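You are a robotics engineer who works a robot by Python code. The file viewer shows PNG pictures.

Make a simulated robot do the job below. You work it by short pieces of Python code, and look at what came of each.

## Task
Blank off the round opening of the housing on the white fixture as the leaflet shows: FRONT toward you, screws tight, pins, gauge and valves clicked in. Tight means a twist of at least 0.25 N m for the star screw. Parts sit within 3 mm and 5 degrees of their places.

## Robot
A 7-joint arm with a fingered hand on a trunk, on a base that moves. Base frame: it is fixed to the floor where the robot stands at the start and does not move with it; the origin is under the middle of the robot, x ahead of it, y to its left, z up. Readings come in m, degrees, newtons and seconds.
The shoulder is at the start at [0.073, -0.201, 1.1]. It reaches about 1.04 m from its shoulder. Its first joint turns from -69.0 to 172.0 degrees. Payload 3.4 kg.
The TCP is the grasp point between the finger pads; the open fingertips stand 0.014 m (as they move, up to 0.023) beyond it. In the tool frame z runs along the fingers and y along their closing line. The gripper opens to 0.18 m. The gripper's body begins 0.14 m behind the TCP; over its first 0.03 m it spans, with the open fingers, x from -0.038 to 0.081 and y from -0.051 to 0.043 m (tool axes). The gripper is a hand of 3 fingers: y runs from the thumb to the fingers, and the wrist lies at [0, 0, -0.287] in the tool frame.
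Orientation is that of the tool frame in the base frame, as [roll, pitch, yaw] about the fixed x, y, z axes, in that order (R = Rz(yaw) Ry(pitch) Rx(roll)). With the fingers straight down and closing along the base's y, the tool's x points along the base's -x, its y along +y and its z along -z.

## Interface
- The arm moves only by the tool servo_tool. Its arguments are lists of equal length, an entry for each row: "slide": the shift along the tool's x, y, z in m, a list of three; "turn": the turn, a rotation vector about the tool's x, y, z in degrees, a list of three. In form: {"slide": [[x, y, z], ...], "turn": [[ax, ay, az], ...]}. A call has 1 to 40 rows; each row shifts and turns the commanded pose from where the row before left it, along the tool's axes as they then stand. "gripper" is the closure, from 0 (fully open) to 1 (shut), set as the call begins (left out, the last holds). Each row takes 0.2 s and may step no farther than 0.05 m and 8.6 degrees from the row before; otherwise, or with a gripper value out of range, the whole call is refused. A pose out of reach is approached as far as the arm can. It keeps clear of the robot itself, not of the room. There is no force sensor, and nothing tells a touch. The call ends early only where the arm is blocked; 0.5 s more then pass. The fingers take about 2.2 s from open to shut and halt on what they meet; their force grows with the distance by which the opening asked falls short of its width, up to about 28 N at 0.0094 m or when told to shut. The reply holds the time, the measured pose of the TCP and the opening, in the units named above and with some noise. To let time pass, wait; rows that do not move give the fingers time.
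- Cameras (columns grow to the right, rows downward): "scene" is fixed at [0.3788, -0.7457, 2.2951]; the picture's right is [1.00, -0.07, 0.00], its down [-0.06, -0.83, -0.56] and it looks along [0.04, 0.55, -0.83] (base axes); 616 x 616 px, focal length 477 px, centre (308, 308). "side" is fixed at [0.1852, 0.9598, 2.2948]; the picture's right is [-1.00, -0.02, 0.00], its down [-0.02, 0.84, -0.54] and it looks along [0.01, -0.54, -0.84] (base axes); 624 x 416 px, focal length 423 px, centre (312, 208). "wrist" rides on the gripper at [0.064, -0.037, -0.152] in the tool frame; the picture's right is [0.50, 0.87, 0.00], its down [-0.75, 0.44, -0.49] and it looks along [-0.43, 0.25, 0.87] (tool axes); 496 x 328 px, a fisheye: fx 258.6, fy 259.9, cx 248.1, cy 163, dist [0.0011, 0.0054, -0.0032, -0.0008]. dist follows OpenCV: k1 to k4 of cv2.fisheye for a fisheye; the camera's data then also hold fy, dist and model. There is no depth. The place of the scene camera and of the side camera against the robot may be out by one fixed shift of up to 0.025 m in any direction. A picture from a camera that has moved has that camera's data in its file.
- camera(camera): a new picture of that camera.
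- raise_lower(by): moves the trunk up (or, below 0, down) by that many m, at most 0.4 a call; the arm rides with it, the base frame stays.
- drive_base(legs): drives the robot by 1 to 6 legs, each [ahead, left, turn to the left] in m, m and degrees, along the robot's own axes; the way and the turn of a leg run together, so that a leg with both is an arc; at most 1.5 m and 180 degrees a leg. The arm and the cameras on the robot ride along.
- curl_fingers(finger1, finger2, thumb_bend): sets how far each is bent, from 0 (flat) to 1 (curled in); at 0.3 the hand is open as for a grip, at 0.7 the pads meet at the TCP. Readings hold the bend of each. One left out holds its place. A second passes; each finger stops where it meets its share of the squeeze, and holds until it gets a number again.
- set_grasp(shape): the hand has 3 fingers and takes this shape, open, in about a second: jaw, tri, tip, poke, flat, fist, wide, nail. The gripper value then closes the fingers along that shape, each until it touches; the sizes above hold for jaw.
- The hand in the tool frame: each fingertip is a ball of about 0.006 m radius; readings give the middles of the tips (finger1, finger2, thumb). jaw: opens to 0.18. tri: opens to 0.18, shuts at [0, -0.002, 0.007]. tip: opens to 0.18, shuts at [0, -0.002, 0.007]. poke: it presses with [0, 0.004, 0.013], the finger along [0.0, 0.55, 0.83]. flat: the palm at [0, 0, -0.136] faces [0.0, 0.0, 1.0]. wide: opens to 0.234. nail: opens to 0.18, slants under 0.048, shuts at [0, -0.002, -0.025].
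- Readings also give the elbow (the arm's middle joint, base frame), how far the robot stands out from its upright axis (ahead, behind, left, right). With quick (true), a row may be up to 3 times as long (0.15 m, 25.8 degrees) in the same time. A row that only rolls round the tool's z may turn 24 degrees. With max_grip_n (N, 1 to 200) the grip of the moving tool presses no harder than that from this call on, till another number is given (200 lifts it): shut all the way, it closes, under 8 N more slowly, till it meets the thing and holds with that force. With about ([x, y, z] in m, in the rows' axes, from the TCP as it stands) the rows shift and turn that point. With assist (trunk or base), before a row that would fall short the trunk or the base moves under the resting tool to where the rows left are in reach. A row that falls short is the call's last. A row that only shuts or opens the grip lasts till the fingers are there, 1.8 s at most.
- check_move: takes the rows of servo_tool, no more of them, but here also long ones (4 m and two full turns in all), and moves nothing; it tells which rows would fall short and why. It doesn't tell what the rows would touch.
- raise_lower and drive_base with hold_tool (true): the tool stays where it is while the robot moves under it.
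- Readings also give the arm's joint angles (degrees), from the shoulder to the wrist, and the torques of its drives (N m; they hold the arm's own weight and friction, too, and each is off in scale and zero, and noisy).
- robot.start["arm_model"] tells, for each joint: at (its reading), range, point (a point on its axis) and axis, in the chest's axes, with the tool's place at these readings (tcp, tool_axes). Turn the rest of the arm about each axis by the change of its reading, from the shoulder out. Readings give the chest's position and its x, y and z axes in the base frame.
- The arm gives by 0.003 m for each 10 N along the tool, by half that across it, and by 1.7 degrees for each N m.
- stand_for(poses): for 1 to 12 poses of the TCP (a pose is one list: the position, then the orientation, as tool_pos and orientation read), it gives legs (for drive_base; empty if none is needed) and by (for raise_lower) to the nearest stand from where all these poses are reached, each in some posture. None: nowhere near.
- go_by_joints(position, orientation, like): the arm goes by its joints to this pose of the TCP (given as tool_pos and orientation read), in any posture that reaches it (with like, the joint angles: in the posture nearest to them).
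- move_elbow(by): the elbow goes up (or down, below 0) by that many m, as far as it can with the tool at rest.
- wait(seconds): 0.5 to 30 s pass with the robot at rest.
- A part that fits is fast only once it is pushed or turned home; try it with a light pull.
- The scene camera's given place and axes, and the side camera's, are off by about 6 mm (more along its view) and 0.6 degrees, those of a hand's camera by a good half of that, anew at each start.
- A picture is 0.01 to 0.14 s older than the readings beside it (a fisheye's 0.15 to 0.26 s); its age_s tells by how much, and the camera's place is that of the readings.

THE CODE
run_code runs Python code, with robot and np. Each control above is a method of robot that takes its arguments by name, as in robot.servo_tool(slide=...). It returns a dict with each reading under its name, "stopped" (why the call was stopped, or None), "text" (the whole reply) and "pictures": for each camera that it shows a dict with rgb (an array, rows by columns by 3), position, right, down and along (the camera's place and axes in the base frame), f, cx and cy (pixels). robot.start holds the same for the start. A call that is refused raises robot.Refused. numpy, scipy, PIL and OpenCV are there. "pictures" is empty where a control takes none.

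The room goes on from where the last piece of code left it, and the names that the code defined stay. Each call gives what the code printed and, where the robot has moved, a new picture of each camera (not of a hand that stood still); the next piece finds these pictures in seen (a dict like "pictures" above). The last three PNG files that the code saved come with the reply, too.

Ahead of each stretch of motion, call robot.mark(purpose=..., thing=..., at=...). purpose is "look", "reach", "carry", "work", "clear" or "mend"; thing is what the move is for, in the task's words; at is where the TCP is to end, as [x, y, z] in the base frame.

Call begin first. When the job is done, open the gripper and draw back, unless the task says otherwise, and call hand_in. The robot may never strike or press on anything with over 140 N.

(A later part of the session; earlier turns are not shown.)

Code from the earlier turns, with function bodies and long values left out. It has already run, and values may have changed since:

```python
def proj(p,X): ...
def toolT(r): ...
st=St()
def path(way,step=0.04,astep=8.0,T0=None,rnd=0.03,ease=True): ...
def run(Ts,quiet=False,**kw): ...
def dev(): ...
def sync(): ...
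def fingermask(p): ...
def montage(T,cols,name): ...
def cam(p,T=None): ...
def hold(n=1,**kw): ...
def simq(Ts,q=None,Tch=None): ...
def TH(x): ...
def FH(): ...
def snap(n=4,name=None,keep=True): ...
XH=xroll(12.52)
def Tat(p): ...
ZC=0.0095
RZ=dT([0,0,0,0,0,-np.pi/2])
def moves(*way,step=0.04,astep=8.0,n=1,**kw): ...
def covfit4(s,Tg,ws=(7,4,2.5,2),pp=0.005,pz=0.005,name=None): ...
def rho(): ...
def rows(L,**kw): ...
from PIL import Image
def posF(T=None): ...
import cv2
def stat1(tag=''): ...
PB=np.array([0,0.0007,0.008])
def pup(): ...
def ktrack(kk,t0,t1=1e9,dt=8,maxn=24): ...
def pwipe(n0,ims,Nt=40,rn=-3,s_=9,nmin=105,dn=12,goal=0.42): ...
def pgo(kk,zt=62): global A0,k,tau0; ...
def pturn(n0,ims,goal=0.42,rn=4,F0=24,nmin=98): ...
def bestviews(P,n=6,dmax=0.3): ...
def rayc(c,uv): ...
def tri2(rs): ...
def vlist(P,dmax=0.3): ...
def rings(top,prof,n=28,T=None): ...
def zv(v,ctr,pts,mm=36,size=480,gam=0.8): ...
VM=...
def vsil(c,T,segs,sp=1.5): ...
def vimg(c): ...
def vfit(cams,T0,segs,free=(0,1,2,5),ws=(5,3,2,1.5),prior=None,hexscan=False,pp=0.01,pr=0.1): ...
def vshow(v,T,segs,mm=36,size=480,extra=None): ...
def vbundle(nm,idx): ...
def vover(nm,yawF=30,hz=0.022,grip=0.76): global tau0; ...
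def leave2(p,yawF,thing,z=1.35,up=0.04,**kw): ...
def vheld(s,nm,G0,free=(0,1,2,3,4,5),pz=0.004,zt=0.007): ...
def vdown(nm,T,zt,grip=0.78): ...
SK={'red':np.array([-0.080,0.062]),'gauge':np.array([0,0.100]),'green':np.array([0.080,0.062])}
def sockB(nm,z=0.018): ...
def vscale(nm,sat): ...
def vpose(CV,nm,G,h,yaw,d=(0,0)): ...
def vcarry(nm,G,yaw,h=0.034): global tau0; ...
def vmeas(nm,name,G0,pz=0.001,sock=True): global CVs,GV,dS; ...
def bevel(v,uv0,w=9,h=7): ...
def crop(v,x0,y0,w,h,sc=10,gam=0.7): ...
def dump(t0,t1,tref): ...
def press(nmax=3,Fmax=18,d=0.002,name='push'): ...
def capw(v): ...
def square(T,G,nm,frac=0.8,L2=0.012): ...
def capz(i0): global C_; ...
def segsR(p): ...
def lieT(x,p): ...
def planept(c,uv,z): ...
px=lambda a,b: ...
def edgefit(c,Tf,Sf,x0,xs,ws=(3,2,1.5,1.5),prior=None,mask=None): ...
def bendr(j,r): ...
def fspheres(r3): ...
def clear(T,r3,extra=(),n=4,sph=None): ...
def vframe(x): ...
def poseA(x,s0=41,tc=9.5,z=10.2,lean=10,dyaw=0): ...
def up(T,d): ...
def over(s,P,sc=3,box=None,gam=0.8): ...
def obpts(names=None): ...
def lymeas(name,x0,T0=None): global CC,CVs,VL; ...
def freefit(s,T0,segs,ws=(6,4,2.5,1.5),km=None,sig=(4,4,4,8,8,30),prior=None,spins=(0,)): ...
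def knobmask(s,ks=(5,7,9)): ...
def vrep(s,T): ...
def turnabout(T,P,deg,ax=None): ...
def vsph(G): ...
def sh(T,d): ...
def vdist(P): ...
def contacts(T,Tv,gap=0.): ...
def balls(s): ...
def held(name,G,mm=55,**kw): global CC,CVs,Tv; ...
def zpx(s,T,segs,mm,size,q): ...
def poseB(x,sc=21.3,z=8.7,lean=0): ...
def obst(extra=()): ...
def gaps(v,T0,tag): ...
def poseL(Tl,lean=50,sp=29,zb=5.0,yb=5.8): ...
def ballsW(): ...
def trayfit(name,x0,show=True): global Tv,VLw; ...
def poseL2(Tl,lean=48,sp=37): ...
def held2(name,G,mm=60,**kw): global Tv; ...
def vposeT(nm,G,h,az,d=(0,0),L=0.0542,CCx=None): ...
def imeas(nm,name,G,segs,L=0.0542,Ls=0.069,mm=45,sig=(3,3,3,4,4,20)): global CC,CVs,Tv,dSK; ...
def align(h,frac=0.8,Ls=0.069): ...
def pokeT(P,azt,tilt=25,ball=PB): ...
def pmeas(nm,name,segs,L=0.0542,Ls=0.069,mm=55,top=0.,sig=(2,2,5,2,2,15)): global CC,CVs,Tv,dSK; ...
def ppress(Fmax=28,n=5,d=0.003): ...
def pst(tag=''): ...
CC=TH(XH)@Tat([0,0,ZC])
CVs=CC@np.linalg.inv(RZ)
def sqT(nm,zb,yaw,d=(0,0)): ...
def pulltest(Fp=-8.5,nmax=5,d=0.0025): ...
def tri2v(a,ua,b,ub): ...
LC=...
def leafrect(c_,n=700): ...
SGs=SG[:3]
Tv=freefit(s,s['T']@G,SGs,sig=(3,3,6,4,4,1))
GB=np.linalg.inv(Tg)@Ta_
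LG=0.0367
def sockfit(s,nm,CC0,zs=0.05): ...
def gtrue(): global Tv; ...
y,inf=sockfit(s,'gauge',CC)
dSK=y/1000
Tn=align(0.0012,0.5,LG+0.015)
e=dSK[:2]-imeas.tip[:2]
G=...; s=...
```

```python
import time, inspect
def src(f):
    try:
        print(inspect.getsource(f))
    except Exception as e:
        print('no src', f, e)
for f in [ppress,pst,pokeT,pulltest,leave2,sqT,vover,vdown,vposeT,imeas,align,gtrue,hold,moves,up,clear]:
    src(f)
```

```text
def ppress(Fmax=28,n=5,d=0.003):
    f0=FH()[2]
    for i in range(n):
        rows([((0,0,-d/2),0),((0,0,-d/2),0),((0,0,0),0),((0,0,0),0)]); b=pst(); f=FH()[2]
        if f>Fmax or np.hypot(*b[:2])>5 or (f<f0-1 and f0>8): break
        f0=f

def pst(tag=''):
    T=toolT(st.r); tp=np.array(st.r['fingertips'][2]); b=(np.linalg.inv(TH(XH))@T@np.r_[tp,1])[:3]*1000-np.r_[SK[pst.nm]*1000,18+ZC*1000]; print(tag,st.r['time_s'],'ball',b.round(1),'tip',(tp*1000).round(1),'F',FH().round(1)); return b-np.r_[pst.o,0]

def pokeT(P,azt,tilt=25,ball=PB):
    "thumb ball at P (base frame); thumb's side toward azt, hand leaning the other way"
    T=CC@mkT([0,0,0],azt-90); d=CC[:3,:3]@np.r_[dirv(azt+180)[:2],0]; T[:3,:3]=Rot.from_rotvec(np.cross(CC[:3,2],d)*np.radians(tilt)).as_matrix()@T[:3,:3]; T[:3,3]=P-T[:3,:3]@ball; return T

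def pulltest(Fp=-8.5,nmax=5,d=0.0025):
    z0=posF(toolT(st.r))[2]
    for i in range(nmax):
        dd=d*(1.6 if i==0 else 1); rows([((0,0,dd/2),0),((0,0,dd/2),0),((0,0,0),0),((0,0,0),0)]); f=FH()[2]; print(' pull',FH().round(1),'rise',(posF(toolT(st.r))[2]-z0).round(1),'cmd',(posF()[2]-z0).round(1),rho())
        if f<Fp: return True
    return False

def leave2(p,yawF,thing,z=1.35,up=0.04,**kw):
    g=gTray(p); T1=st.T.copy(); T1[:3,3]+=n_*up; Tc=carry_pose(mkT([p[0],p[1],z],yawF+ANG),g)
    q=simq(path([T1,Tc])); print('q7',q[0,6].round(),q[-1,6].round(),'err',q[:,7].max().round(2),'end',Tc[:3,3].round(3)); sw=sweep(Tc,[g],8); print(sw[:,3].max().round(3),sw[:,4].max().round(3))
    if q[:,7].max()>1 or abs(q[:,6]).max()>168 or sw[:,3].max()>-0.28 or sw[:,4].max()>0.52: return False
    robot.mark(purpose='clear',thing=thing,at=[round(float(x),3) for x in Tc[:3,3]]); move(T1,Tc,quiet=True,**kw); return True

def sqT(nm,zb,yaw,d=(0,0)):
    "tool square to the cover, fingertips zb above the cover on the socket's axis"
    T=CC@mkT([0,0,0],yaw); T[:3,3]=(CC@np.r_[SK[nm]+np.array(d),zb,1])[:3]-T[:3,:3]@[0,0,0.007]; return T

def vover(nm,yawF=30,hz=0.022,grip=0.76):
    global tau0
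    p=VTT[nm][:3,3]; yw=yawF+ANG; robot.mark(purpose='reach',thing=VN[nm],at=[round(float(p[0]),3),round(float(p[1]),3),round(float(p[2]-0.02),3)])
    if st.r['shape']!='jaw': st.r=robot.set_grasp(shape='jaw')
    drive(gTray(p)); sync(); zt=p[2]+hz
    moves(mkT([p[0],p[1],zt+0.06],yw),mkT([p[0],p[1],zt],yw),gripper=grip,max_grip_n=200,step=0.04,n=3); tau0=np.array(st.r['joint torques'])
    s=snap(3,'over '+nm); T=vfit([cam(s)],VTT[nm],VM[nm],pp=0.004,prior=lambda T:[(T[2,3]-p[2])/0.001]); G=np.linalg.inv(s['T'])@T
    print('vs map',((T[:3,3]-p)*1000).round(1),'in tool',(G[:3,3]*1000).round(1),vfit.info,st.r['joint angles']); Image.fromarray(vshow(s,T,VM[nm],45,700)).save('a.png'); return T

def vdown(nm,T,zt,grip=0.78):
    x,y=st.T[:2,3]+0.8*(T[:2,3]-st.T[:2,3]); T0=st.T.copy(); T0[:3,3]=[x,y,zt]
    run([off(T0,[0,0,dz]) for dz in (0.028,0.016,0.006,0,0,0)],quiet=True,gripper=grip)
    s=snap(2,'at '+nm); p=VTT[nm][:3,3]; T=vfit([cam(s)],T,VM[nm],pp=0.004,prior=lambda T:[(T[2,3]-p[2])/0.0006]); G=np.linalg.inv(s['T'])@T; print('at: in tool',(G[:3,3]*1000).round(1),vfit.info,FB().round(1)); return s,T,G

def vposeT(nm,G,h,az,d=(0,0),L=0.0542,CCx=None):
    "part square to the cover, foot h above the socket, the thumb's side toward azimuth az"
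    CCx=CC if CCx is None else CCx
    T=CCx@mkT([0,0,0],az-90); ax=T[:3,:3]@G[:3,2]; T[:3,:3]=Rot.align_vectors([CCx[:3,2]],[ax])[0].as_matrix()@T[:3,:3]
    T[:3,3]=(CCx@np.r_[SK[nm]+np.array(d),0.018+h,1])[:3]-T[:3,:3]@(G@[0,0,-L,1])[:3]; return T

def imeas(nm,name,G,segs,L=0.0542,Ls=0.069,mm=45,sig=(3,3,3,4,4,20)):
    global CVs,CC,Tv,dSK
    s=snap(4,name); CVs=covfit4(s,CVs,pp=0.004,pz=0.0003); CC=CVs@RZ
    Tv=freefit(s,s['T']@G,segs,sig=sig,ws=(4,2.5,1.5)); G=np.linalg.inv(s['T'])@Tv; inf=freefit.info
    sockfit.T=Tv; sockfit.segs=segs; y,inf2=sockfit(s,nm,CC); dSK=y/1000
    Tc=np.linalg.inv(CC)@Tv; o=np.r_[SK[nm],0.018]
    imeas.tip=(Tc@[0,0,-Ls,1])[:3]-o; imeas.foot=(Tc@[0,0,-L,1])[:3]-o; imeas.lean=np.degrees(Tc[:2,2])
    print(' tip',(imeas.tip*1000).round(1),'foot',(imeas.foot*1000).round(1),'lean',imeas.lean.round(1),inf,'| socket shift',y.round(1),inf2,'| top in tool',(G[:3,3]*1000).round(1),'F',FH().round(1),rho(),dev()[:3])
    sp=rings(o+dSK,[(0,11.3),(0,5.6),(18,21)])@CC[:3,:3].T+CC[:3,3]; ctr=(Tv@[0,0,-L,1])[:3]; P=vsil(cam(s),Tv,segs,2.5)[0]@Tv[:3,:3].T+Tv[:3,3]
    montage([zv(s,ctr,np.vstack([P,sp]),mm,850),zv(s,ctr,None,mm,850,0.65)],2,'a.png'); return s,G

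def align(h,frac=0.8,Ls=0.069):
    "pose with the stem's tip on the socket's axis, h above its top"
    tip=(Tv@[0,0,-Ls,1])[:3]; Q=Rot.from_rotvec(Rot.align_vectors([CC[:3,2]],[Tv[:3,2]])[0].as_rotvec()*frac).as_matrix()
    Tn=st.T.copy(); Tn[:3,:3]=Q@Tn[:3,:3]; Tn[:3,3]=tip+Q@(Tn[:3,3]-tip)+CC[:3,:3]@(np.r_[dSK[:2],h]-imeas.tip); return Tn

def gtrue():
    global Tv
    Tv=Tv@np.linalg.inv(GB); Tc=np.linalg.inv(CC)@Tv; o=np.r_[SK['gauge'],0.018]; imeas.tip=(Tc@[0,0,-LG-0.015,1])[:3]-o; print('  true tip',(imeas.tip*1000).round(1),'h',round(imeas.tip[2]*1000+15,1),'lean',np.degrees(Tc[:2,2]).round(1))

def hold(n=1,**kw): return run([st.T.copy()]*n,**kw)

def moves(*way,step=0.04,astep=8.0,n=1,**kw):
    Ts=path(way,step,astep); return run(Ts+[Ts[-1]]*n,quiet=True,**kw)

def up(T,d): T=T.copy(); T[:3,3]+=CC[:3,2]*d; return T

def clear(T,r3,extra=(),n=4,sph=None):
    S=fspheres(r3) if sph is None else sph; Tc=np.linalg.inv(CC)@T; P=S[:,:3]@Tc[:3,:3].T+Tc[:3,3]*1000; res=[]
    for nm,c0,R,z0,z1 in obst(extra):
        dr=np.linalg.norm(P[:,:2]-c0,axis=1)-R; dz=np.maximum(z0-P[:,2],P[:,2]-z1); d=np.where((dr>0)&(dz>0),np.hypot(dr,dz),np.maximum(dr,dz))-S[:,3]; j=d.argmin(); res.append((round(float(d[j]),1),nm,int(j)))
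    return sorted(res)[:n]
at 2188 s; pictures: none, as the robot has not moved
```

```python
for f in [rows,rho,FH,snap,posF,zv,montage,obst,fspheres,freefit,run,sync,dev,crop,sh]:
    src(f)
print(VM['gauge'],VM['green'],PB,GB)
print(st.r['fingertips'],st.r['joint angles'],FH(),rho(),posF(),posF(toolT(st.r)))
p=robot.camera(camera='wrist')['pictures']['wrist']
Image.fromarray(p['rgb']).resize((1488,984),Image.LANCZOS).save('a.png')
```

```text
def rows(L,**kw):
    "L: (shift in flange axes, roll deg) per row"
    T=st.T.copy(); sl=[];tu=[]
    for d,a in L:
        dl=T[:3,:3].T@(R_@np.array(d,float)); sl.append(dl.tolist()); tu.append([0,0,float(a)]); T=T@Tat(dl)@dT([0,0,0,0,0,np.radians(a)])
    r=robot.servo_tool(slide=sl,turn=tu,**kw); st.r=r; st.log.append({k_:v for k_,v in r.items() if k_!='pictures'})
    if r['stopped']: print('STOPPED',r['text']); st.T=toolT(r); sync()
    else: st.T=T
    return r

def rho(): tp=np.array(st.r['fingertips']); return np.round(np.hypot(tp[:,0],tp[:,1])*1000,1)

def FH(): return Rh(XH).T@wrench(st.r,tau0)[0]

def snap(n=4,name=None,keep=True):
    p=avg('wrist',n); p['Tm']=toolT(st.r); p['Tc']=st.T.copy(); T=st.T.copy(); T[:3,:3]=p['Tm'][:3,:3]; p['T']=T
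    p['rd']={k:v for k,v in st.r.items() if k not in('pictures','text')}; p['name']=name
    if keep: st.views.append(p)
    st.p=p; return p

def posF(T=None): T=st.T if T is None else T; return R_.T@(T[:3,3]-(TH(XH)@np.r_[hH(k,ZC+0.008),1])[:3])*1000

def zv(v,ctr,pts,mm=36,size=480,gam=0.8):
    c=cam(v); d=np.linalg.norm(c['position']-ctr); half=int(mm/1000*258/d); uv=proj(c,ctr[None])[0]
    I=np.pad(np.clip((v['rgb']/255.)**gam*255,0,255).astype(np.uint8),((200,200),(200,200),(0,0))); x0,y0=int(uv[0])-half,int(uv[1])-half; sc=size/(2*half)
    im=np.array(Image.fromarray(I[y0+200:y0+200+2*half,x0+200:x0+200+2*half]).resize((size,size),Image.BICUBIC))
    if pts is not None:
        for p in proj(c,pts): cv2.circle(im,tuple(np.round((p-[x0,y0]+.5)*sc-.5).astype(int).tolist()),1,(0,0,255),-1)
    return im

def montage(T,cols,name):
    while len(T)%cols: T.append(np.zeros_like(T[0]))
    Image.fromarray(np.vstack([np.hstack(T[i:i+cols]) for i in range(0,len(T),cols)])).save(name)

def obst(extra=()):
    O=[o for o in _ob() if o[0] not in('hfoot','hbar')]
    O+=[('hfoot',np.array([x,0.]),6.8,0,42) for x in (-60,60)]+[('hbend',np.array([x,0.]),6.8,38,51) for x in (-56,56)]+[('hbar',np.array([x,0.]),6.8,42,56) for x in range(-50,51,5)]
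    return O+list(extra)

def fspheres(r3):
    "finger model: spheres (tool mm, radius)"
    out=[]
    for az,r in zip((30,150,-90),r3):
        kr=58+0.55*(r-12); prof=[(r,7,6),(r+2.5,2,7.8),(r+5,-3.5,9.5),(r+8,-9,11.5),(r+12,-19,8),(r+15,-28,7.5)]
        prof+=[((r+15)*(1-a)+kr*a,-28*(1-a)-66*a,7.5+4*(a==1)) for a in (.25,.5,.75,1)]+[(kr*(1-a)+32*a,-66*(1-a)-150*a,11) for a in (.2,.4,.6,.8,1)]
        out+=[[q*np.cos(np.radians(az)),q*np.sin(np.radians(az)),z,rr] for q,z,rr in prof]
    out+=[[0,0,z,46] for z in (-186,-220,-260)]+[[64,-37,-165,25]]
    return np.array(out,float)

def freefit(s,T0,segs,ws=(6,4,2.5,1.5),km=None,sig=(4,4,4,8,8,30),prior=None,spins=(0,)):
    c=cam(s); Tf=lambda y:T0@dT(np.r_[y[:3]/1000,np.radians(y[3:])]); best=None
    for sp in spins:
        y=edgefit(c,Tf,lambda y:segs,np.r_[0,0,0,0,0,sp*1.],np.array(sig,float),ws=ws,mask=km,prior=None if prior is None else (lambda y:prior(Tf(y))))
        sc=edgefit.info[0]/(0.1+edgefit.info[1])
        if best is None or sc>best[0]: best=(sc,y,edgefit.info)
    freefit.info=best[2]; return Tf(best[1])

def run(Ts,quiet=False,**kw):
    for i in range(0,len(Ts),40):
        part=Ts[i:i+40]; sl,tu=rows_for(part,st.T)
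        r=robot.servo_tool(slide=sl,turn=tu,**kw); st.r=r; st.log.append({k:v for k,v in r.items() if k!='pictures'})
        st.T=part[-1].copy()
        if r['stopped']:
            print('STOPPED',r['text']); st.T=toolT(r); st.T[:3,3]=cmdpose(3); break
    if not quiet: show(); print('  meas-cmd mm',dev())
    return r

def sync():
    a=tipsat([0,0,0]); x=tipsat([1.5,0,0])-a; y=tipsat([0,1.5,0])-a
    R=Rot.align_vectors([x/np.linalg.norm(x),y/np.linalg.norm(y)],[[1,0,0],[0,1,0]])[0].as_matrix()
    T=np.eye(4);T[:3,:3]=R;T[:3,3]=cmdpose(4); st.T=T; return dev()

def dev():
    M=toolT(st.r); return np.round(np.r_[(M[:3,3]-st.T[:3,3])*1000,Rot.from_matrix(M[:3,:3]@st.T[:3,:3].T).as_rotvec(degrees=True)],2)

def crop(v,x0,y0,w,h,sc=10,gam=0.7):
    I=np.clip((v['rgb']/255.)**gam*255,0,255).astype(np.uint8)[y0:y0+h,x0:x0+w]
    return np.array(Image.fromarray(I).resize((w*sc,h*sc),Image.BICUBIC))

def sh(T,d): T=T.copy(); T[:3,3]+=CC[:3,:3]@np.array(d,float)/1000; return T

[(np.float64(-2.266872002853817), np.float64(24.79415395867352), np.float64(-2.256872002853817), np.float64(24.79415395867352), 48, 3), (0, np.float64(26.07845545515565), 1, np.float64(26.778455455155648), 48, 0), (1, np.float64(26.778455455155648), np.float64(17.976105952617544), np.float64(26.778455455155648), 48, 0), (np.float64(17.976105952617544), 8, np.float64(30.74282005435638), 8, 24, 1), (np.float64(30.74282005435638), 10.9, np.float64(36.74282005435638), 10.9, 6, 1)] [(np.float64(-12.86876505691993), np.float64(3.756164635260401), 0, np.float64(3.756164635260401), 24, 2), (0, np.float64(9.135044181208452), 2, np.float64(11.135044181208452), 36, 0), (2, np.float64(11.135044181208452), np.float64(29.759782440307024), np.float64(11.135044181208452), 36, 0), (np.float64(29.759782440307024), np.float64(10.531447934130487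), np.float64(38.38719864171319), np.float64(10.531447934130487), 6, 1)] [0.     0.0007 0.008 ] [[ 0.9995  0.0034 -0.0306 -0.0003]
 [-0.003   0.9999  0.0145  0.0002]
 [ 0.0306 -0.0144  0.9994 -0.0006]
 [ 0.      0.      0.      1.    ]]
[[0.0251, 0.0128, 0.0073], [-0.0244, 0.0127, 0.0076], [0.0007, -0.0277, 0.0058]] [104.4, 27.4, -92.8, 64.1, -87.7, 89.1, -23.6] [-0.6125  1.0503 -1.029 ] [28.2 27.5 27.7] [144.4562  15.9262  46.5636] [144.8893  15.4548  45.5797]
at 2188 s; pictures: a.png
```

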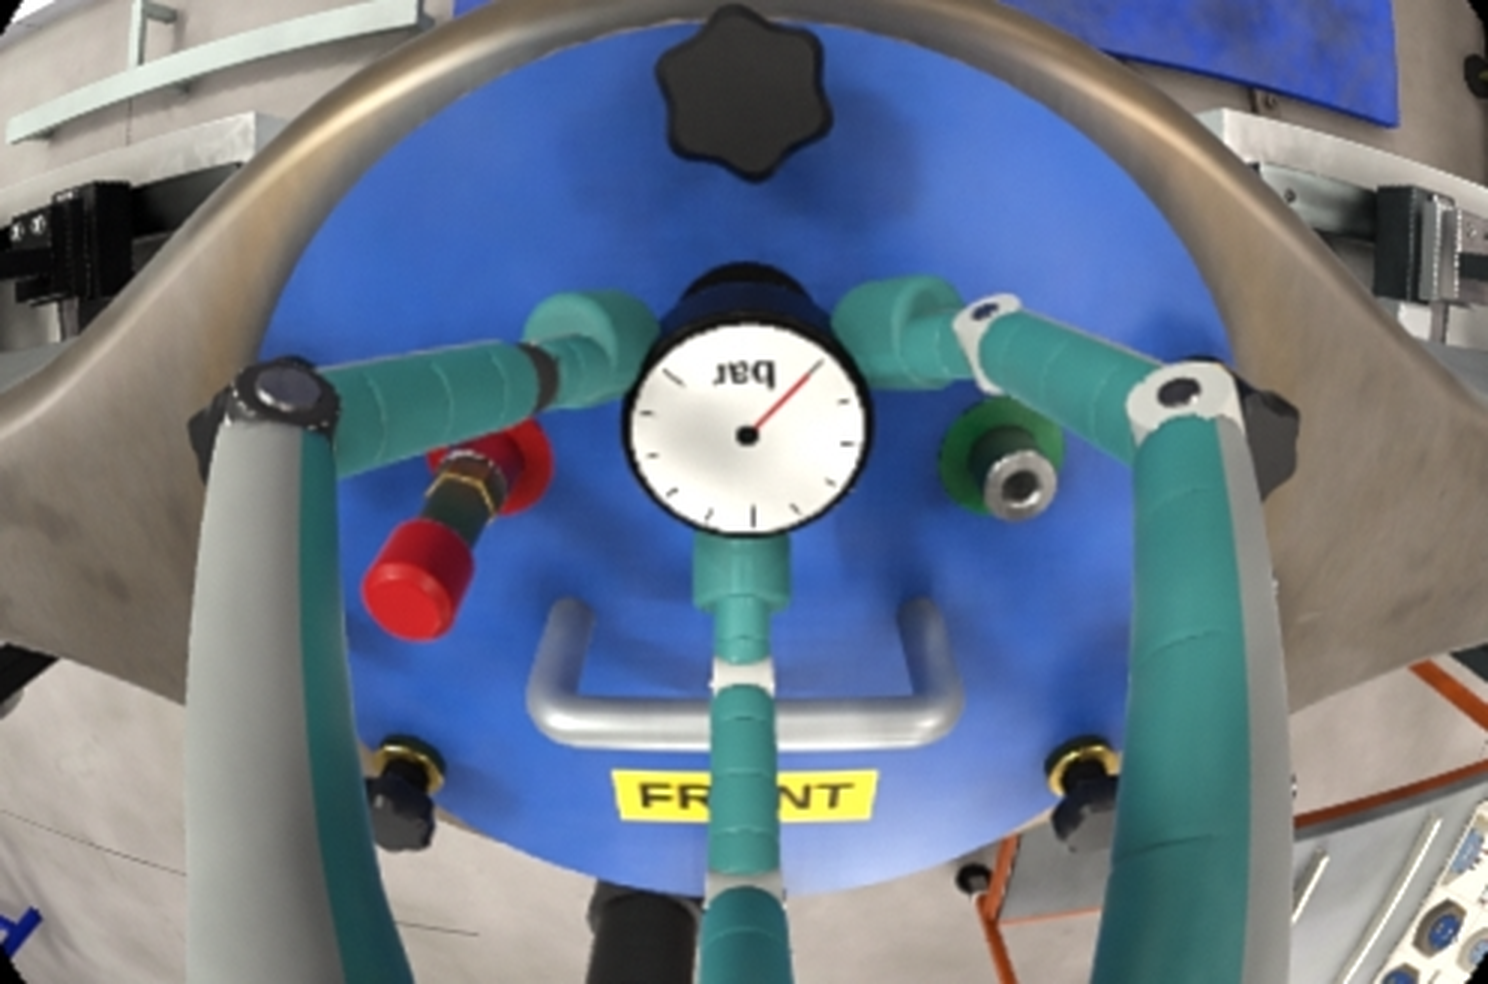

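```python
ims=[]
for i in range(0,5):
    v=st.views[i]; im=np.clip(v['rgb'],0,255).astype(np.uint8); print(i,im.shape); ims.append(np.array(Image.fromarray(im).resize((744,492),Image.BICUBIC)))
ims.append(np.array(Image.fromarray(robot.camera(camera='side')['pictures']['side']['rgb']).resize((744,492),Image.BICUBIC)))
montage(ims,2,'a.png')
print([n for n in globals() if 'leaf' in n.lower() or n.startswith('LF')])
print([(i,v.get('name')) for i,v in enumerate(st.views)][-60:])
```

```text
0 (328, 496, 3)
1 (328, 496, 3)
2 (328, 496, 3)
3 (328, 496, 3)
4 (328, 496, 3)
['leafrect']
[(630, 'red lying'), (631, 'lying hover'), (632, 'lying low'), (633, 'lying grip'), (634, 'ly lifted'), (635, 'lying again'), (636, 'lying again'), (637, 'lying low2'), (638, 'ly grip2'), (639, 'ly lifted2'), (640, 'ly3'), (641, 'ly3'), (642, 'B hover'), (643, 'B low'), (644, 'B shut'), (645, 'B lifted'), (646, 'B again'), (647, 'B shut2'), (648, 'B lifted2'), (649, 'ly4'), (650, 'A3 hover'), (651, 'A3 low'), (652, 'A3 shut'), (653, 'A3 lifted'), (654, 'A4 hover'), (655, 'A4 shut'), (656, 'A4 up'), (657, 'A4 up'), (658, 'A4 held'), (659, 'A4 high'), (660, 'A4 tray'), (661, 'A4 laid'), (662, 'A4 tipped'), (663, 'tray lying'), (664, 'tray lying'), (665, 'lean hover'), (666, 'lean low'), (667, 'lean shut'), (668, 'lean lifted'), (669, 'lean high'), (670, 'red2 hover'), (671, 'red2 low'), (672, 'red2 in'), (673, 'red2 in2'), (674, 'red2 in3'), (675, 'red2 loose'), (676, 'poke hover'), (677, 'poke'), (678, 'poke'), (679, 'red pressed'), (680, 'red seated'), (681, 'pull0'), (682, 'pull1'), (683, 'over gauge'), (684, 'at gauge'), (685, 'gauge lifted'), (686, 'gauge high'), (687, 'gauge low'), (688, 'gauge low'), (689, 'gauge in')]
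at 2188 s; pictures: a.png
```

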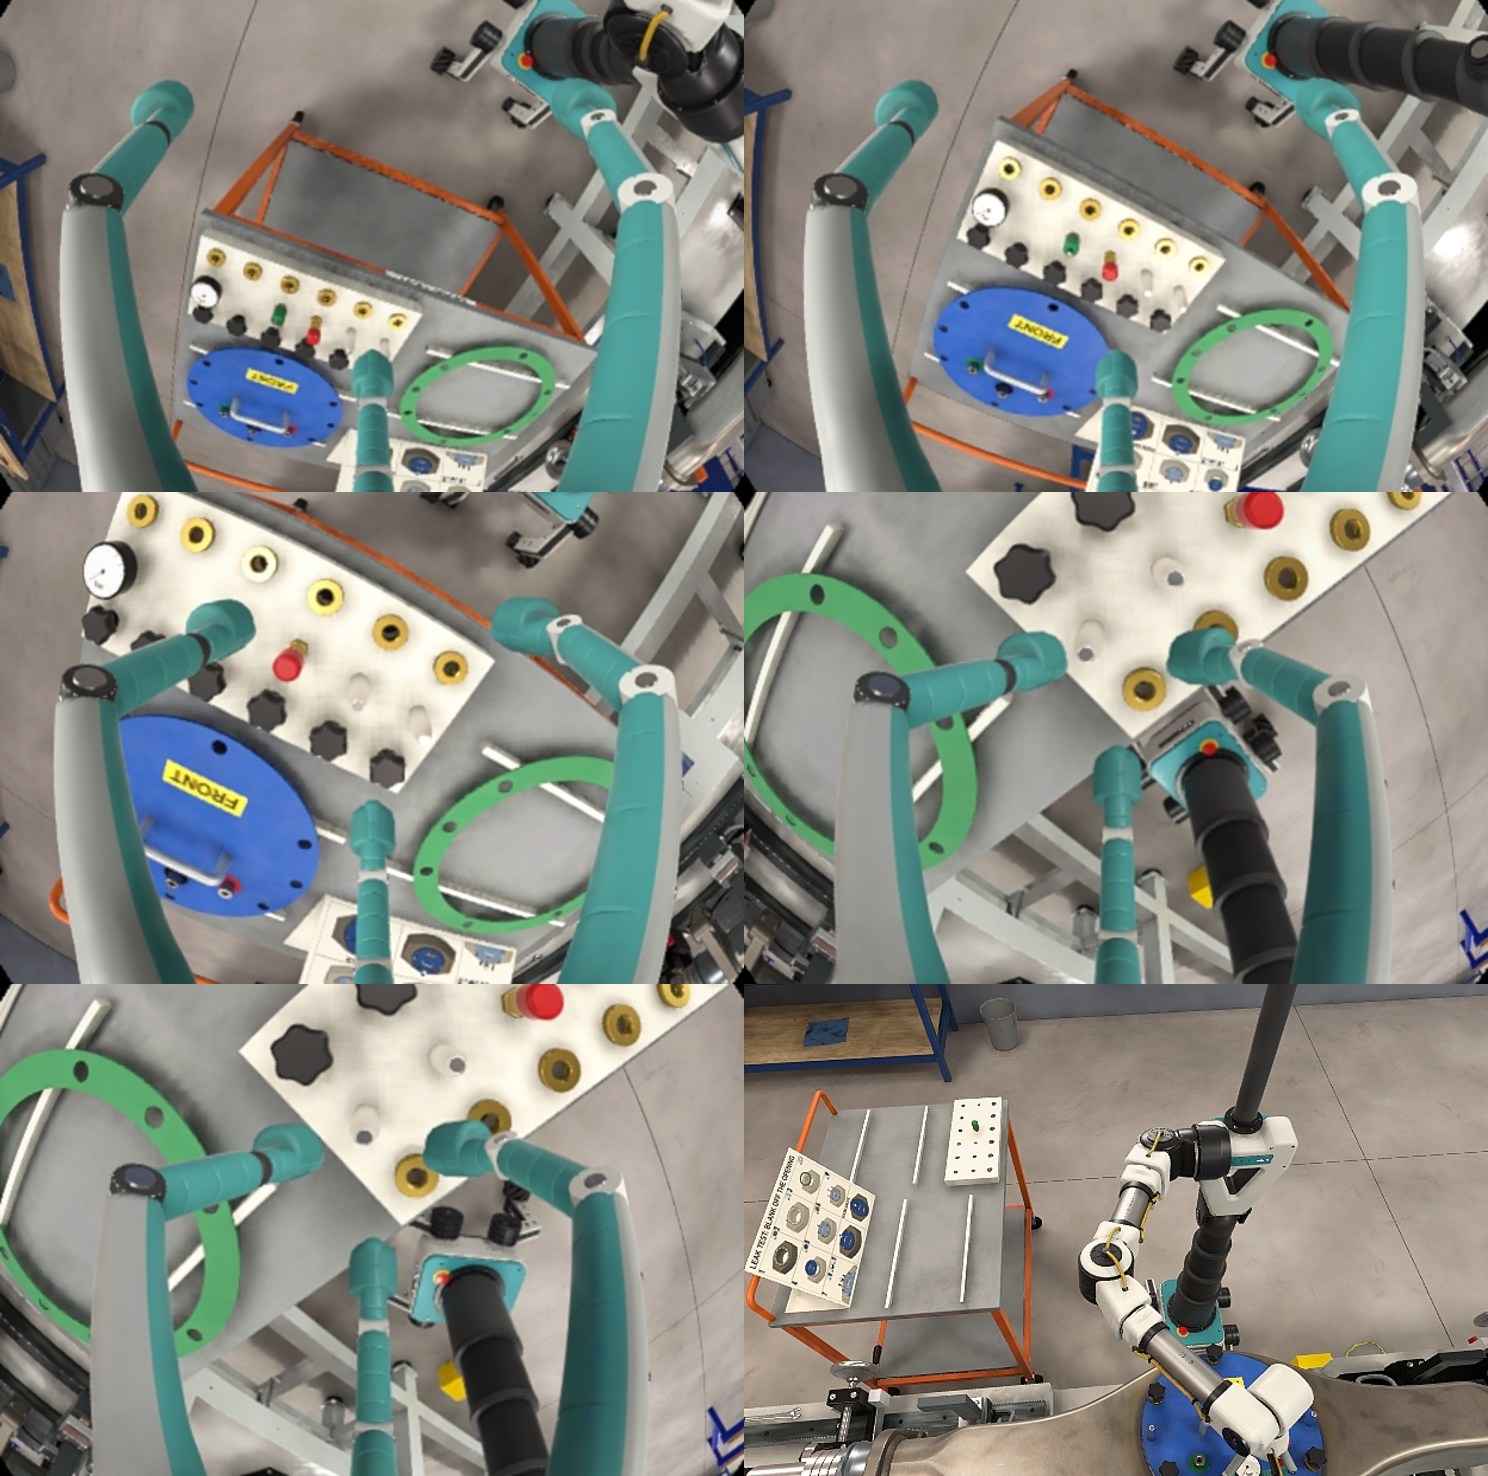

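```python
print(np.round(LC,3))
def LP(a,b): return LC[0]*(1-a)*(1-b)+LC[1]*a*(1-b)+LC[2]*a*b+LC[3]*(1-a)*b
res=[]
for i,v in enumerate(st.views):
    try:
        c=cam(v)
    except Exception as e: continue
    X=np.array([LP(0.33,0.7),LP(1,0.7),LP(1,1),LP(0.33,1)]); uv=proj(c,X)
    if (uv[:,0]>0).all() and (uv[:,0]<496).all() and (uv[:,1]>0).all() and (uv[:,1]<328).all():
        res.append((round(cv2.contourArea(uv.astype(np.float32))),i,v.get('name')))
res.sort(reverse=True); print(res[:12])
montage([leafrect(cam(st.views[i]),620) for _,i,_ in res[:6]],3,'a.png')
```

```text
[[ 1.132  0.377  1.195]
 [ 1.171 -0.032  1.182]
 [ 1.025 -0.044  0.943]
 [ 0.991  0.378  0.942]]
[(28181, 111, 'g'), (24432, 113, 'g'), (24427, 112, 'g'), (21104, 114, 'g'), (3847, 115, 'g'), (3482, 62, 'over gasket'), (3340, 42, None), (2969, 669, 'lean high'), (2768, 43, None), (2671, 44, None), (2583, 45, None), (2493, 46, None)]
at 2188 s; pictures: a.png
```

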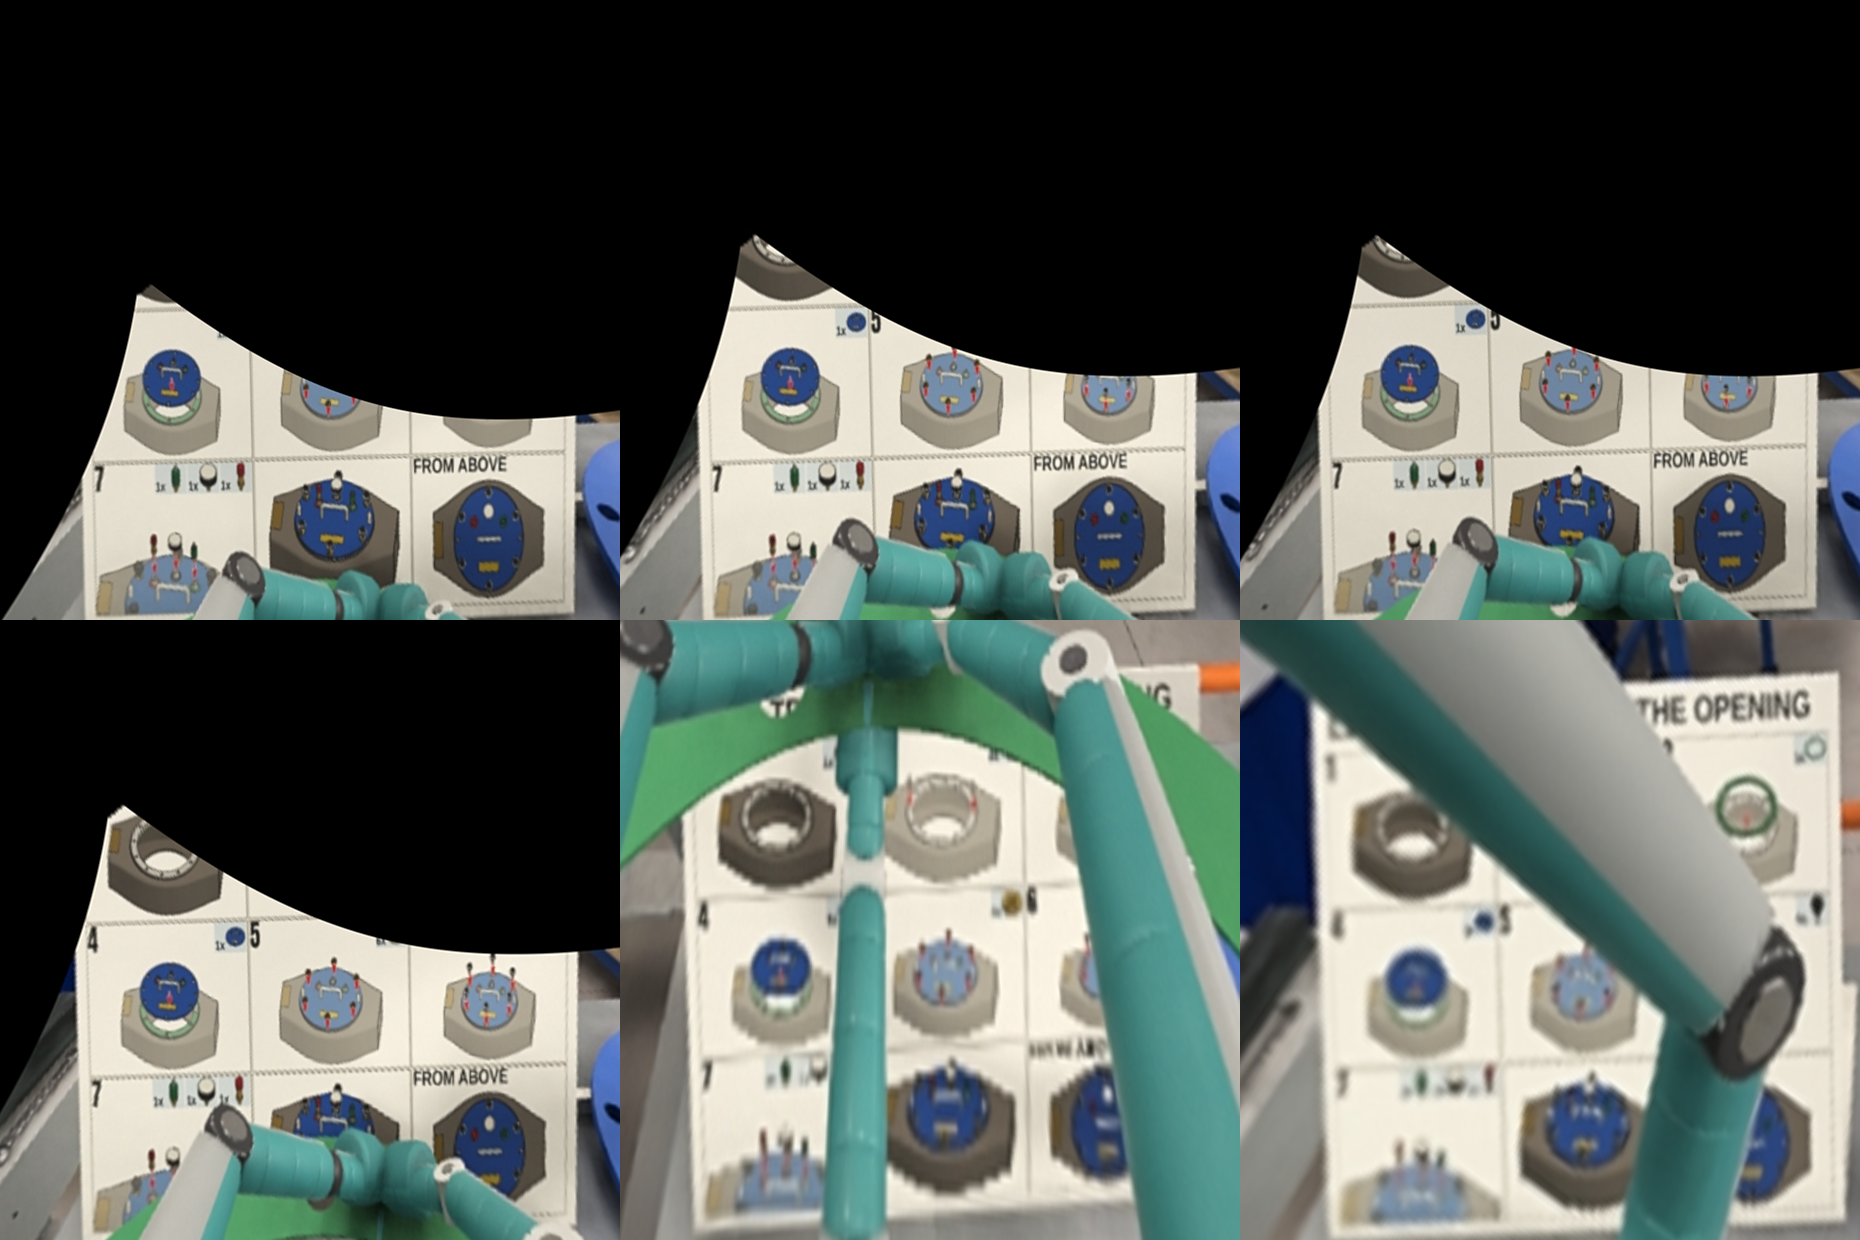

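```python
robot.mark(purpose='clear',thing='gauge',at=[round(float(x),3) for x in up(st.T,0.055)[:3,3]])
hold(2,gripper=0.65,quiet=True); print(rho(),FH().round(1))
T0=st.T.copy(); Tg0=Tv.copy()
moves(up(T0,0.055),step=0.02,n=3)
s=snap(4,'gauge free'); CVs=covfit4(s,CVs,pp=0.004,pz=0.0003); CC=CVs@RZ
Tg=freefit(s,Tg0,SGs,sig=(3,3,5,4,4,20),ws=(4,2.5,1.5)); Tc=np.linalg.inv(CC)@Tg; o=np.r_[SK['gauge'],0.018]
print('foot',(((Tc@[0,0,-LG,1])[:3]-o)*1000).round(1),'top',((Tc[:3,3]-o)*1000).round(1),'lean',np.degrees(Tc[:2,2]).round(1),freefit.info)
print((np.linalg.inv(TH(XH))@CC)[:3,3]*1000)
P=vsil(cam(s),Tg,SGs,2.5)[0]@Tg[:3,:3].T+Tg[:3,3]; ctr=(Tg@[0,0,-0.02,1])[:3]
montage([zv(s,ctr,P,55,850),zv(s,ctr,None,55,850,0.55)],2,'a.png')
```

```text
[37.2 36.4 37.2] [-0.2  0.5  0.2]
  cover [0.1 1.  2.4] turn 0.0 n [169, 9, 12] med 0.07
foot [-0.3 -1.9 -2.9] top [-0.1 -2.3 33.8] lean [ 0.3 -0.5] (253, 0.14)
[-1.0232  0.1065 11.9171]
at 2191 s; pictures: scene, wrist, side, a.png
```

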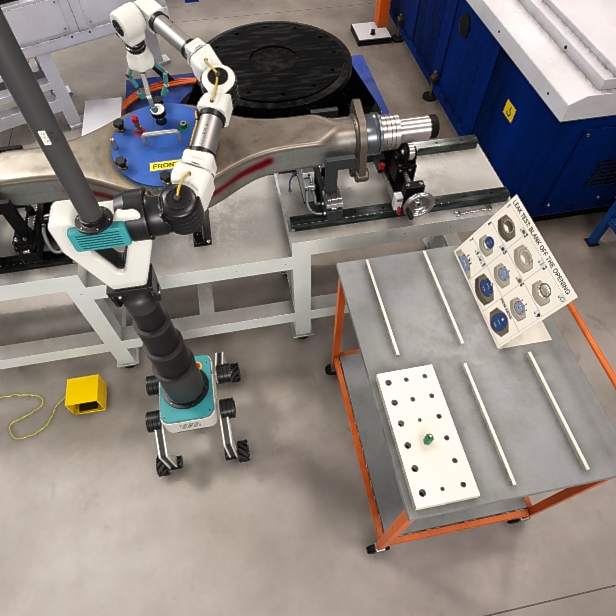

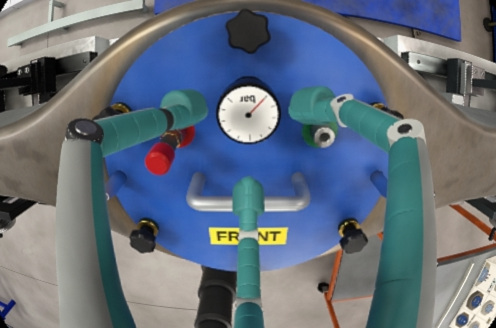

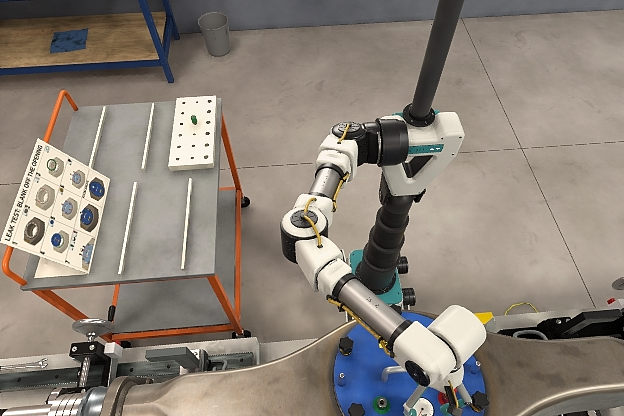

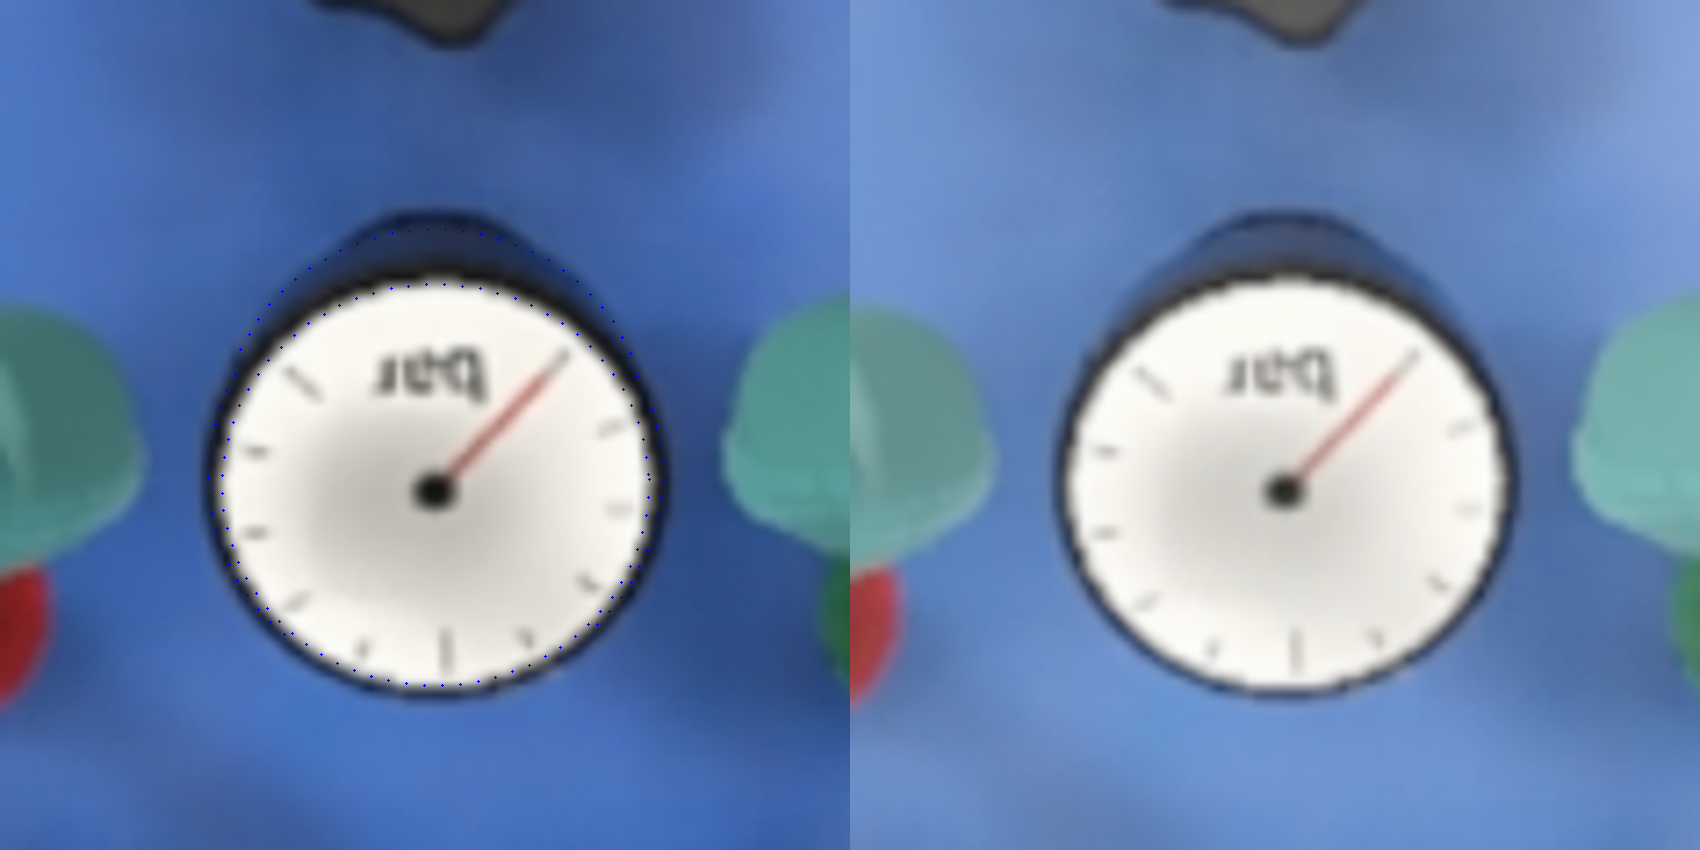

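```python
CC=TH(XH)@Tat([-0.0010,0.0002,ZC]); CVs=CC@np.linalg.inv(RZ)
topW=(CC@np.r_[SK['gauge'],0.018+0.039+0.007,1])[:3]
Tp=pokeT(topW+CC[:3,2]*0.016,150)
q=simq(path([st.T,Tp])); print(q[-1].round(1),q[:,7].max())
robot.mark(purpose='work',thing='gauge',at=[round(float(x),3) for x in up(Tp,-0.018)[:3,3]])
st.r=robot.set_grasp(shape='poke')
moves(Tp,step=0.02,n=3); tau0=np.array(st.r['joint torques'])
pst.nm='gauge'; pst.o=np.zeros(2); b=pst(); pst.o=b[:2].copy()
s=snap(3,'gauge poke hover'); ctr=topW
montage([zv(s,ctr,np.array([topW,topW-CC[:3,2]*0.007]),55,850),zv(s,ctr,None,55,850,0.55)],2,'a.png')
```

```text
[ 98.2  45.7 -83.2  82.4 -83.4  70.2 -25.1   0.    0.3  -0.3   1.4] 0.00040470864157084825
 2194.3 ball [-1.7  1.8 63.8] tip [ 0.1 -0.1  7.5] F [0. 0. 0.]
at 2194 s; pictures: scene, wrist, side, a.png
```

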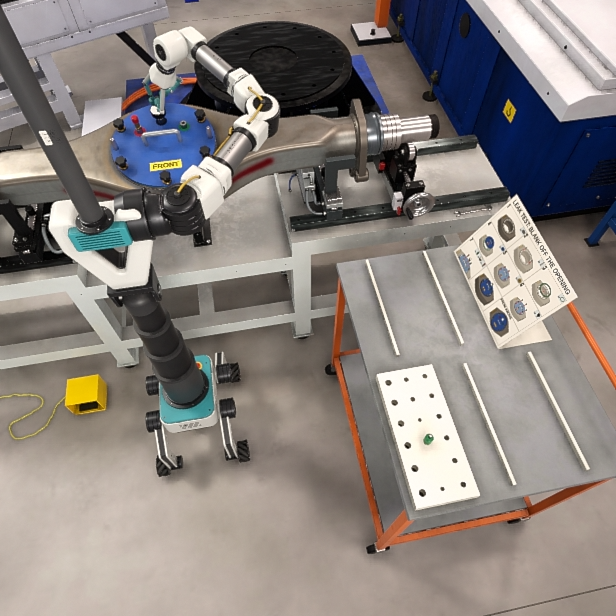

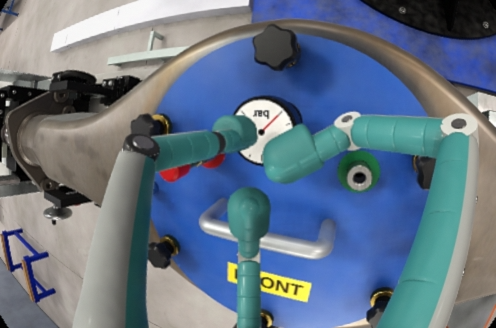

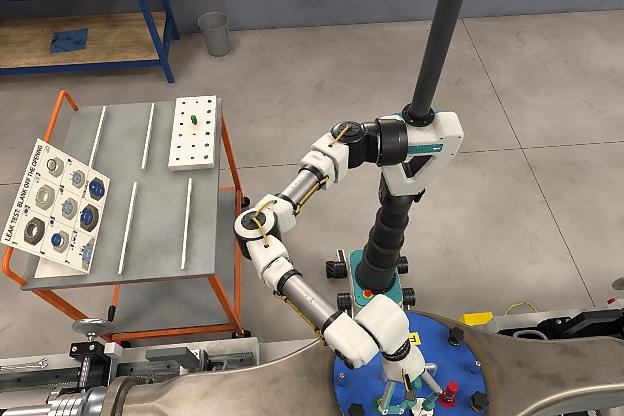

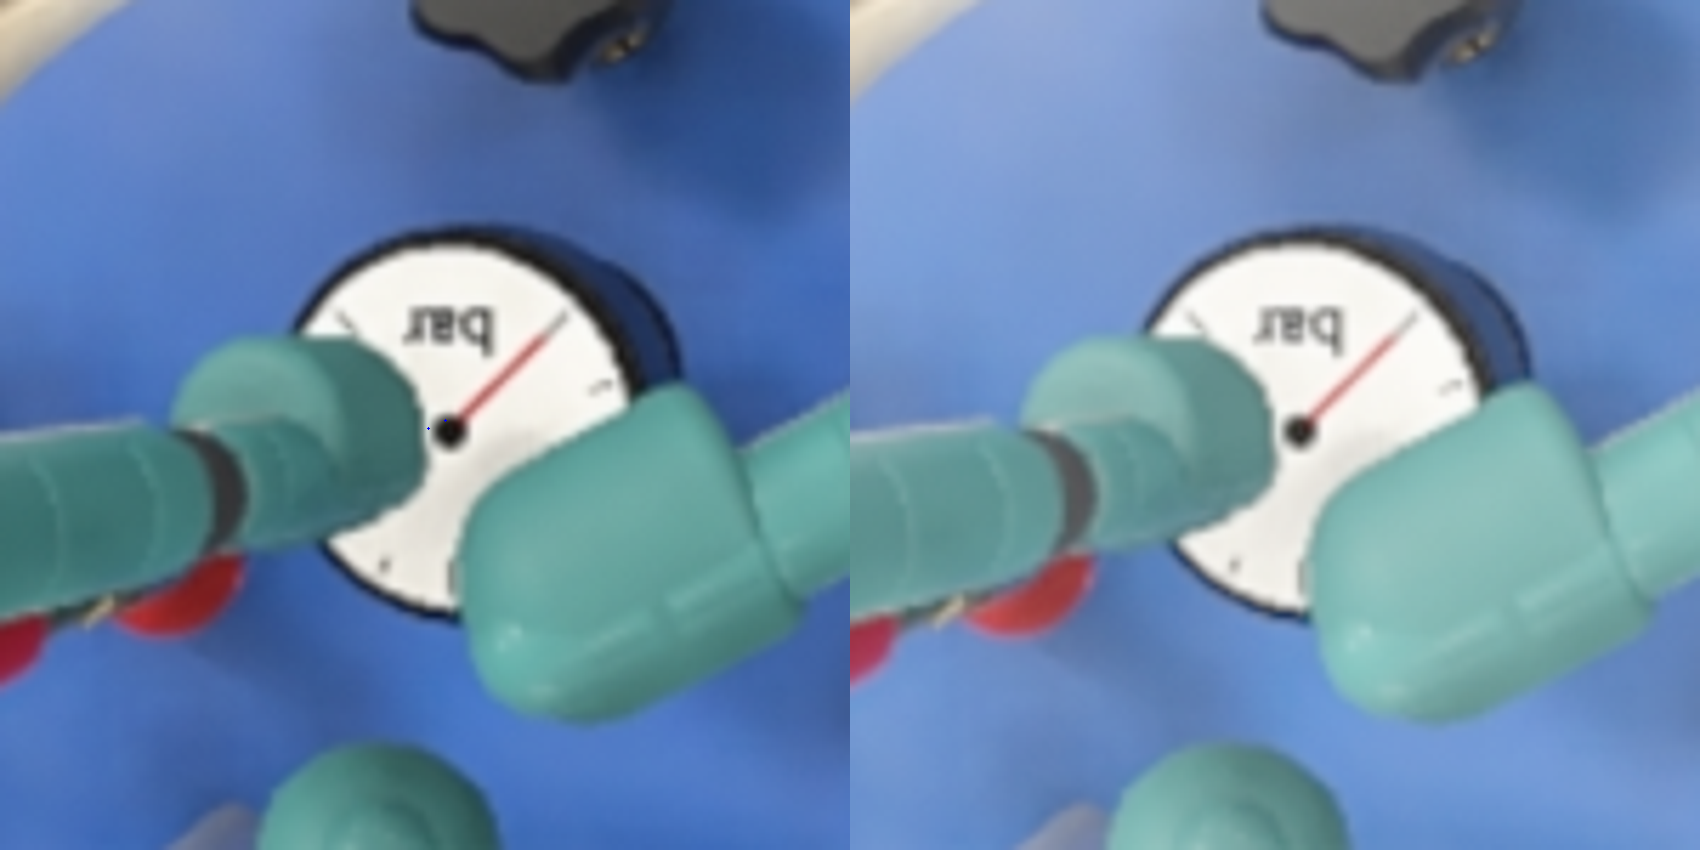

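```python
rows([((0.0003,-0.0005,-0.005),0),((0,0,-0.004),0),((0,0,-0.002),0),((0,0,0),0),((0,0,0),0)]); pst()
ppress(Fmax=19,n=7)
```

```text
2195.4 ball [-0.6  0.4 52.3] tip [ 0.1 -0.1  7.5] F [0.3 0.1 0.6]
 2196.3 ball [-1.5  0.4 50.4] tip [ 0.1 -0.1  7.5] F [ 0.6 -0.1  1. ]
 2197.2 ball [-1.3 -0.1 45.4] tip [ 0.1 -0.1  7.5] F [0.  0.2 0.1]
 2198.1 ball [-2.6  0.9 43.9] tip [ 0.1 -0.1  7.5] F [0.4 0.5 3. ]
 2199.0 ball [-1.3  0.5 44.1] tip [ 0.1 -0.1  7.5] F [0.4 0.3 6.3]
 2200.0 ball [-0.8  0.6 43.2] tip [0.5 0.2 8.6] F [ 1.5  1.7 10. ]
 2200.9 ball [-0.3 -0.1 44.7] tip [0.  0.3 6.7] F [ 1.4  0.9 15.8]
 2201.8 ball [-0.7  0.  44.3] tip [0.  0.3 6.7] F [ 2.2  1.7 19. ]
at 2202 s; pictures: scene, wrist, side
```

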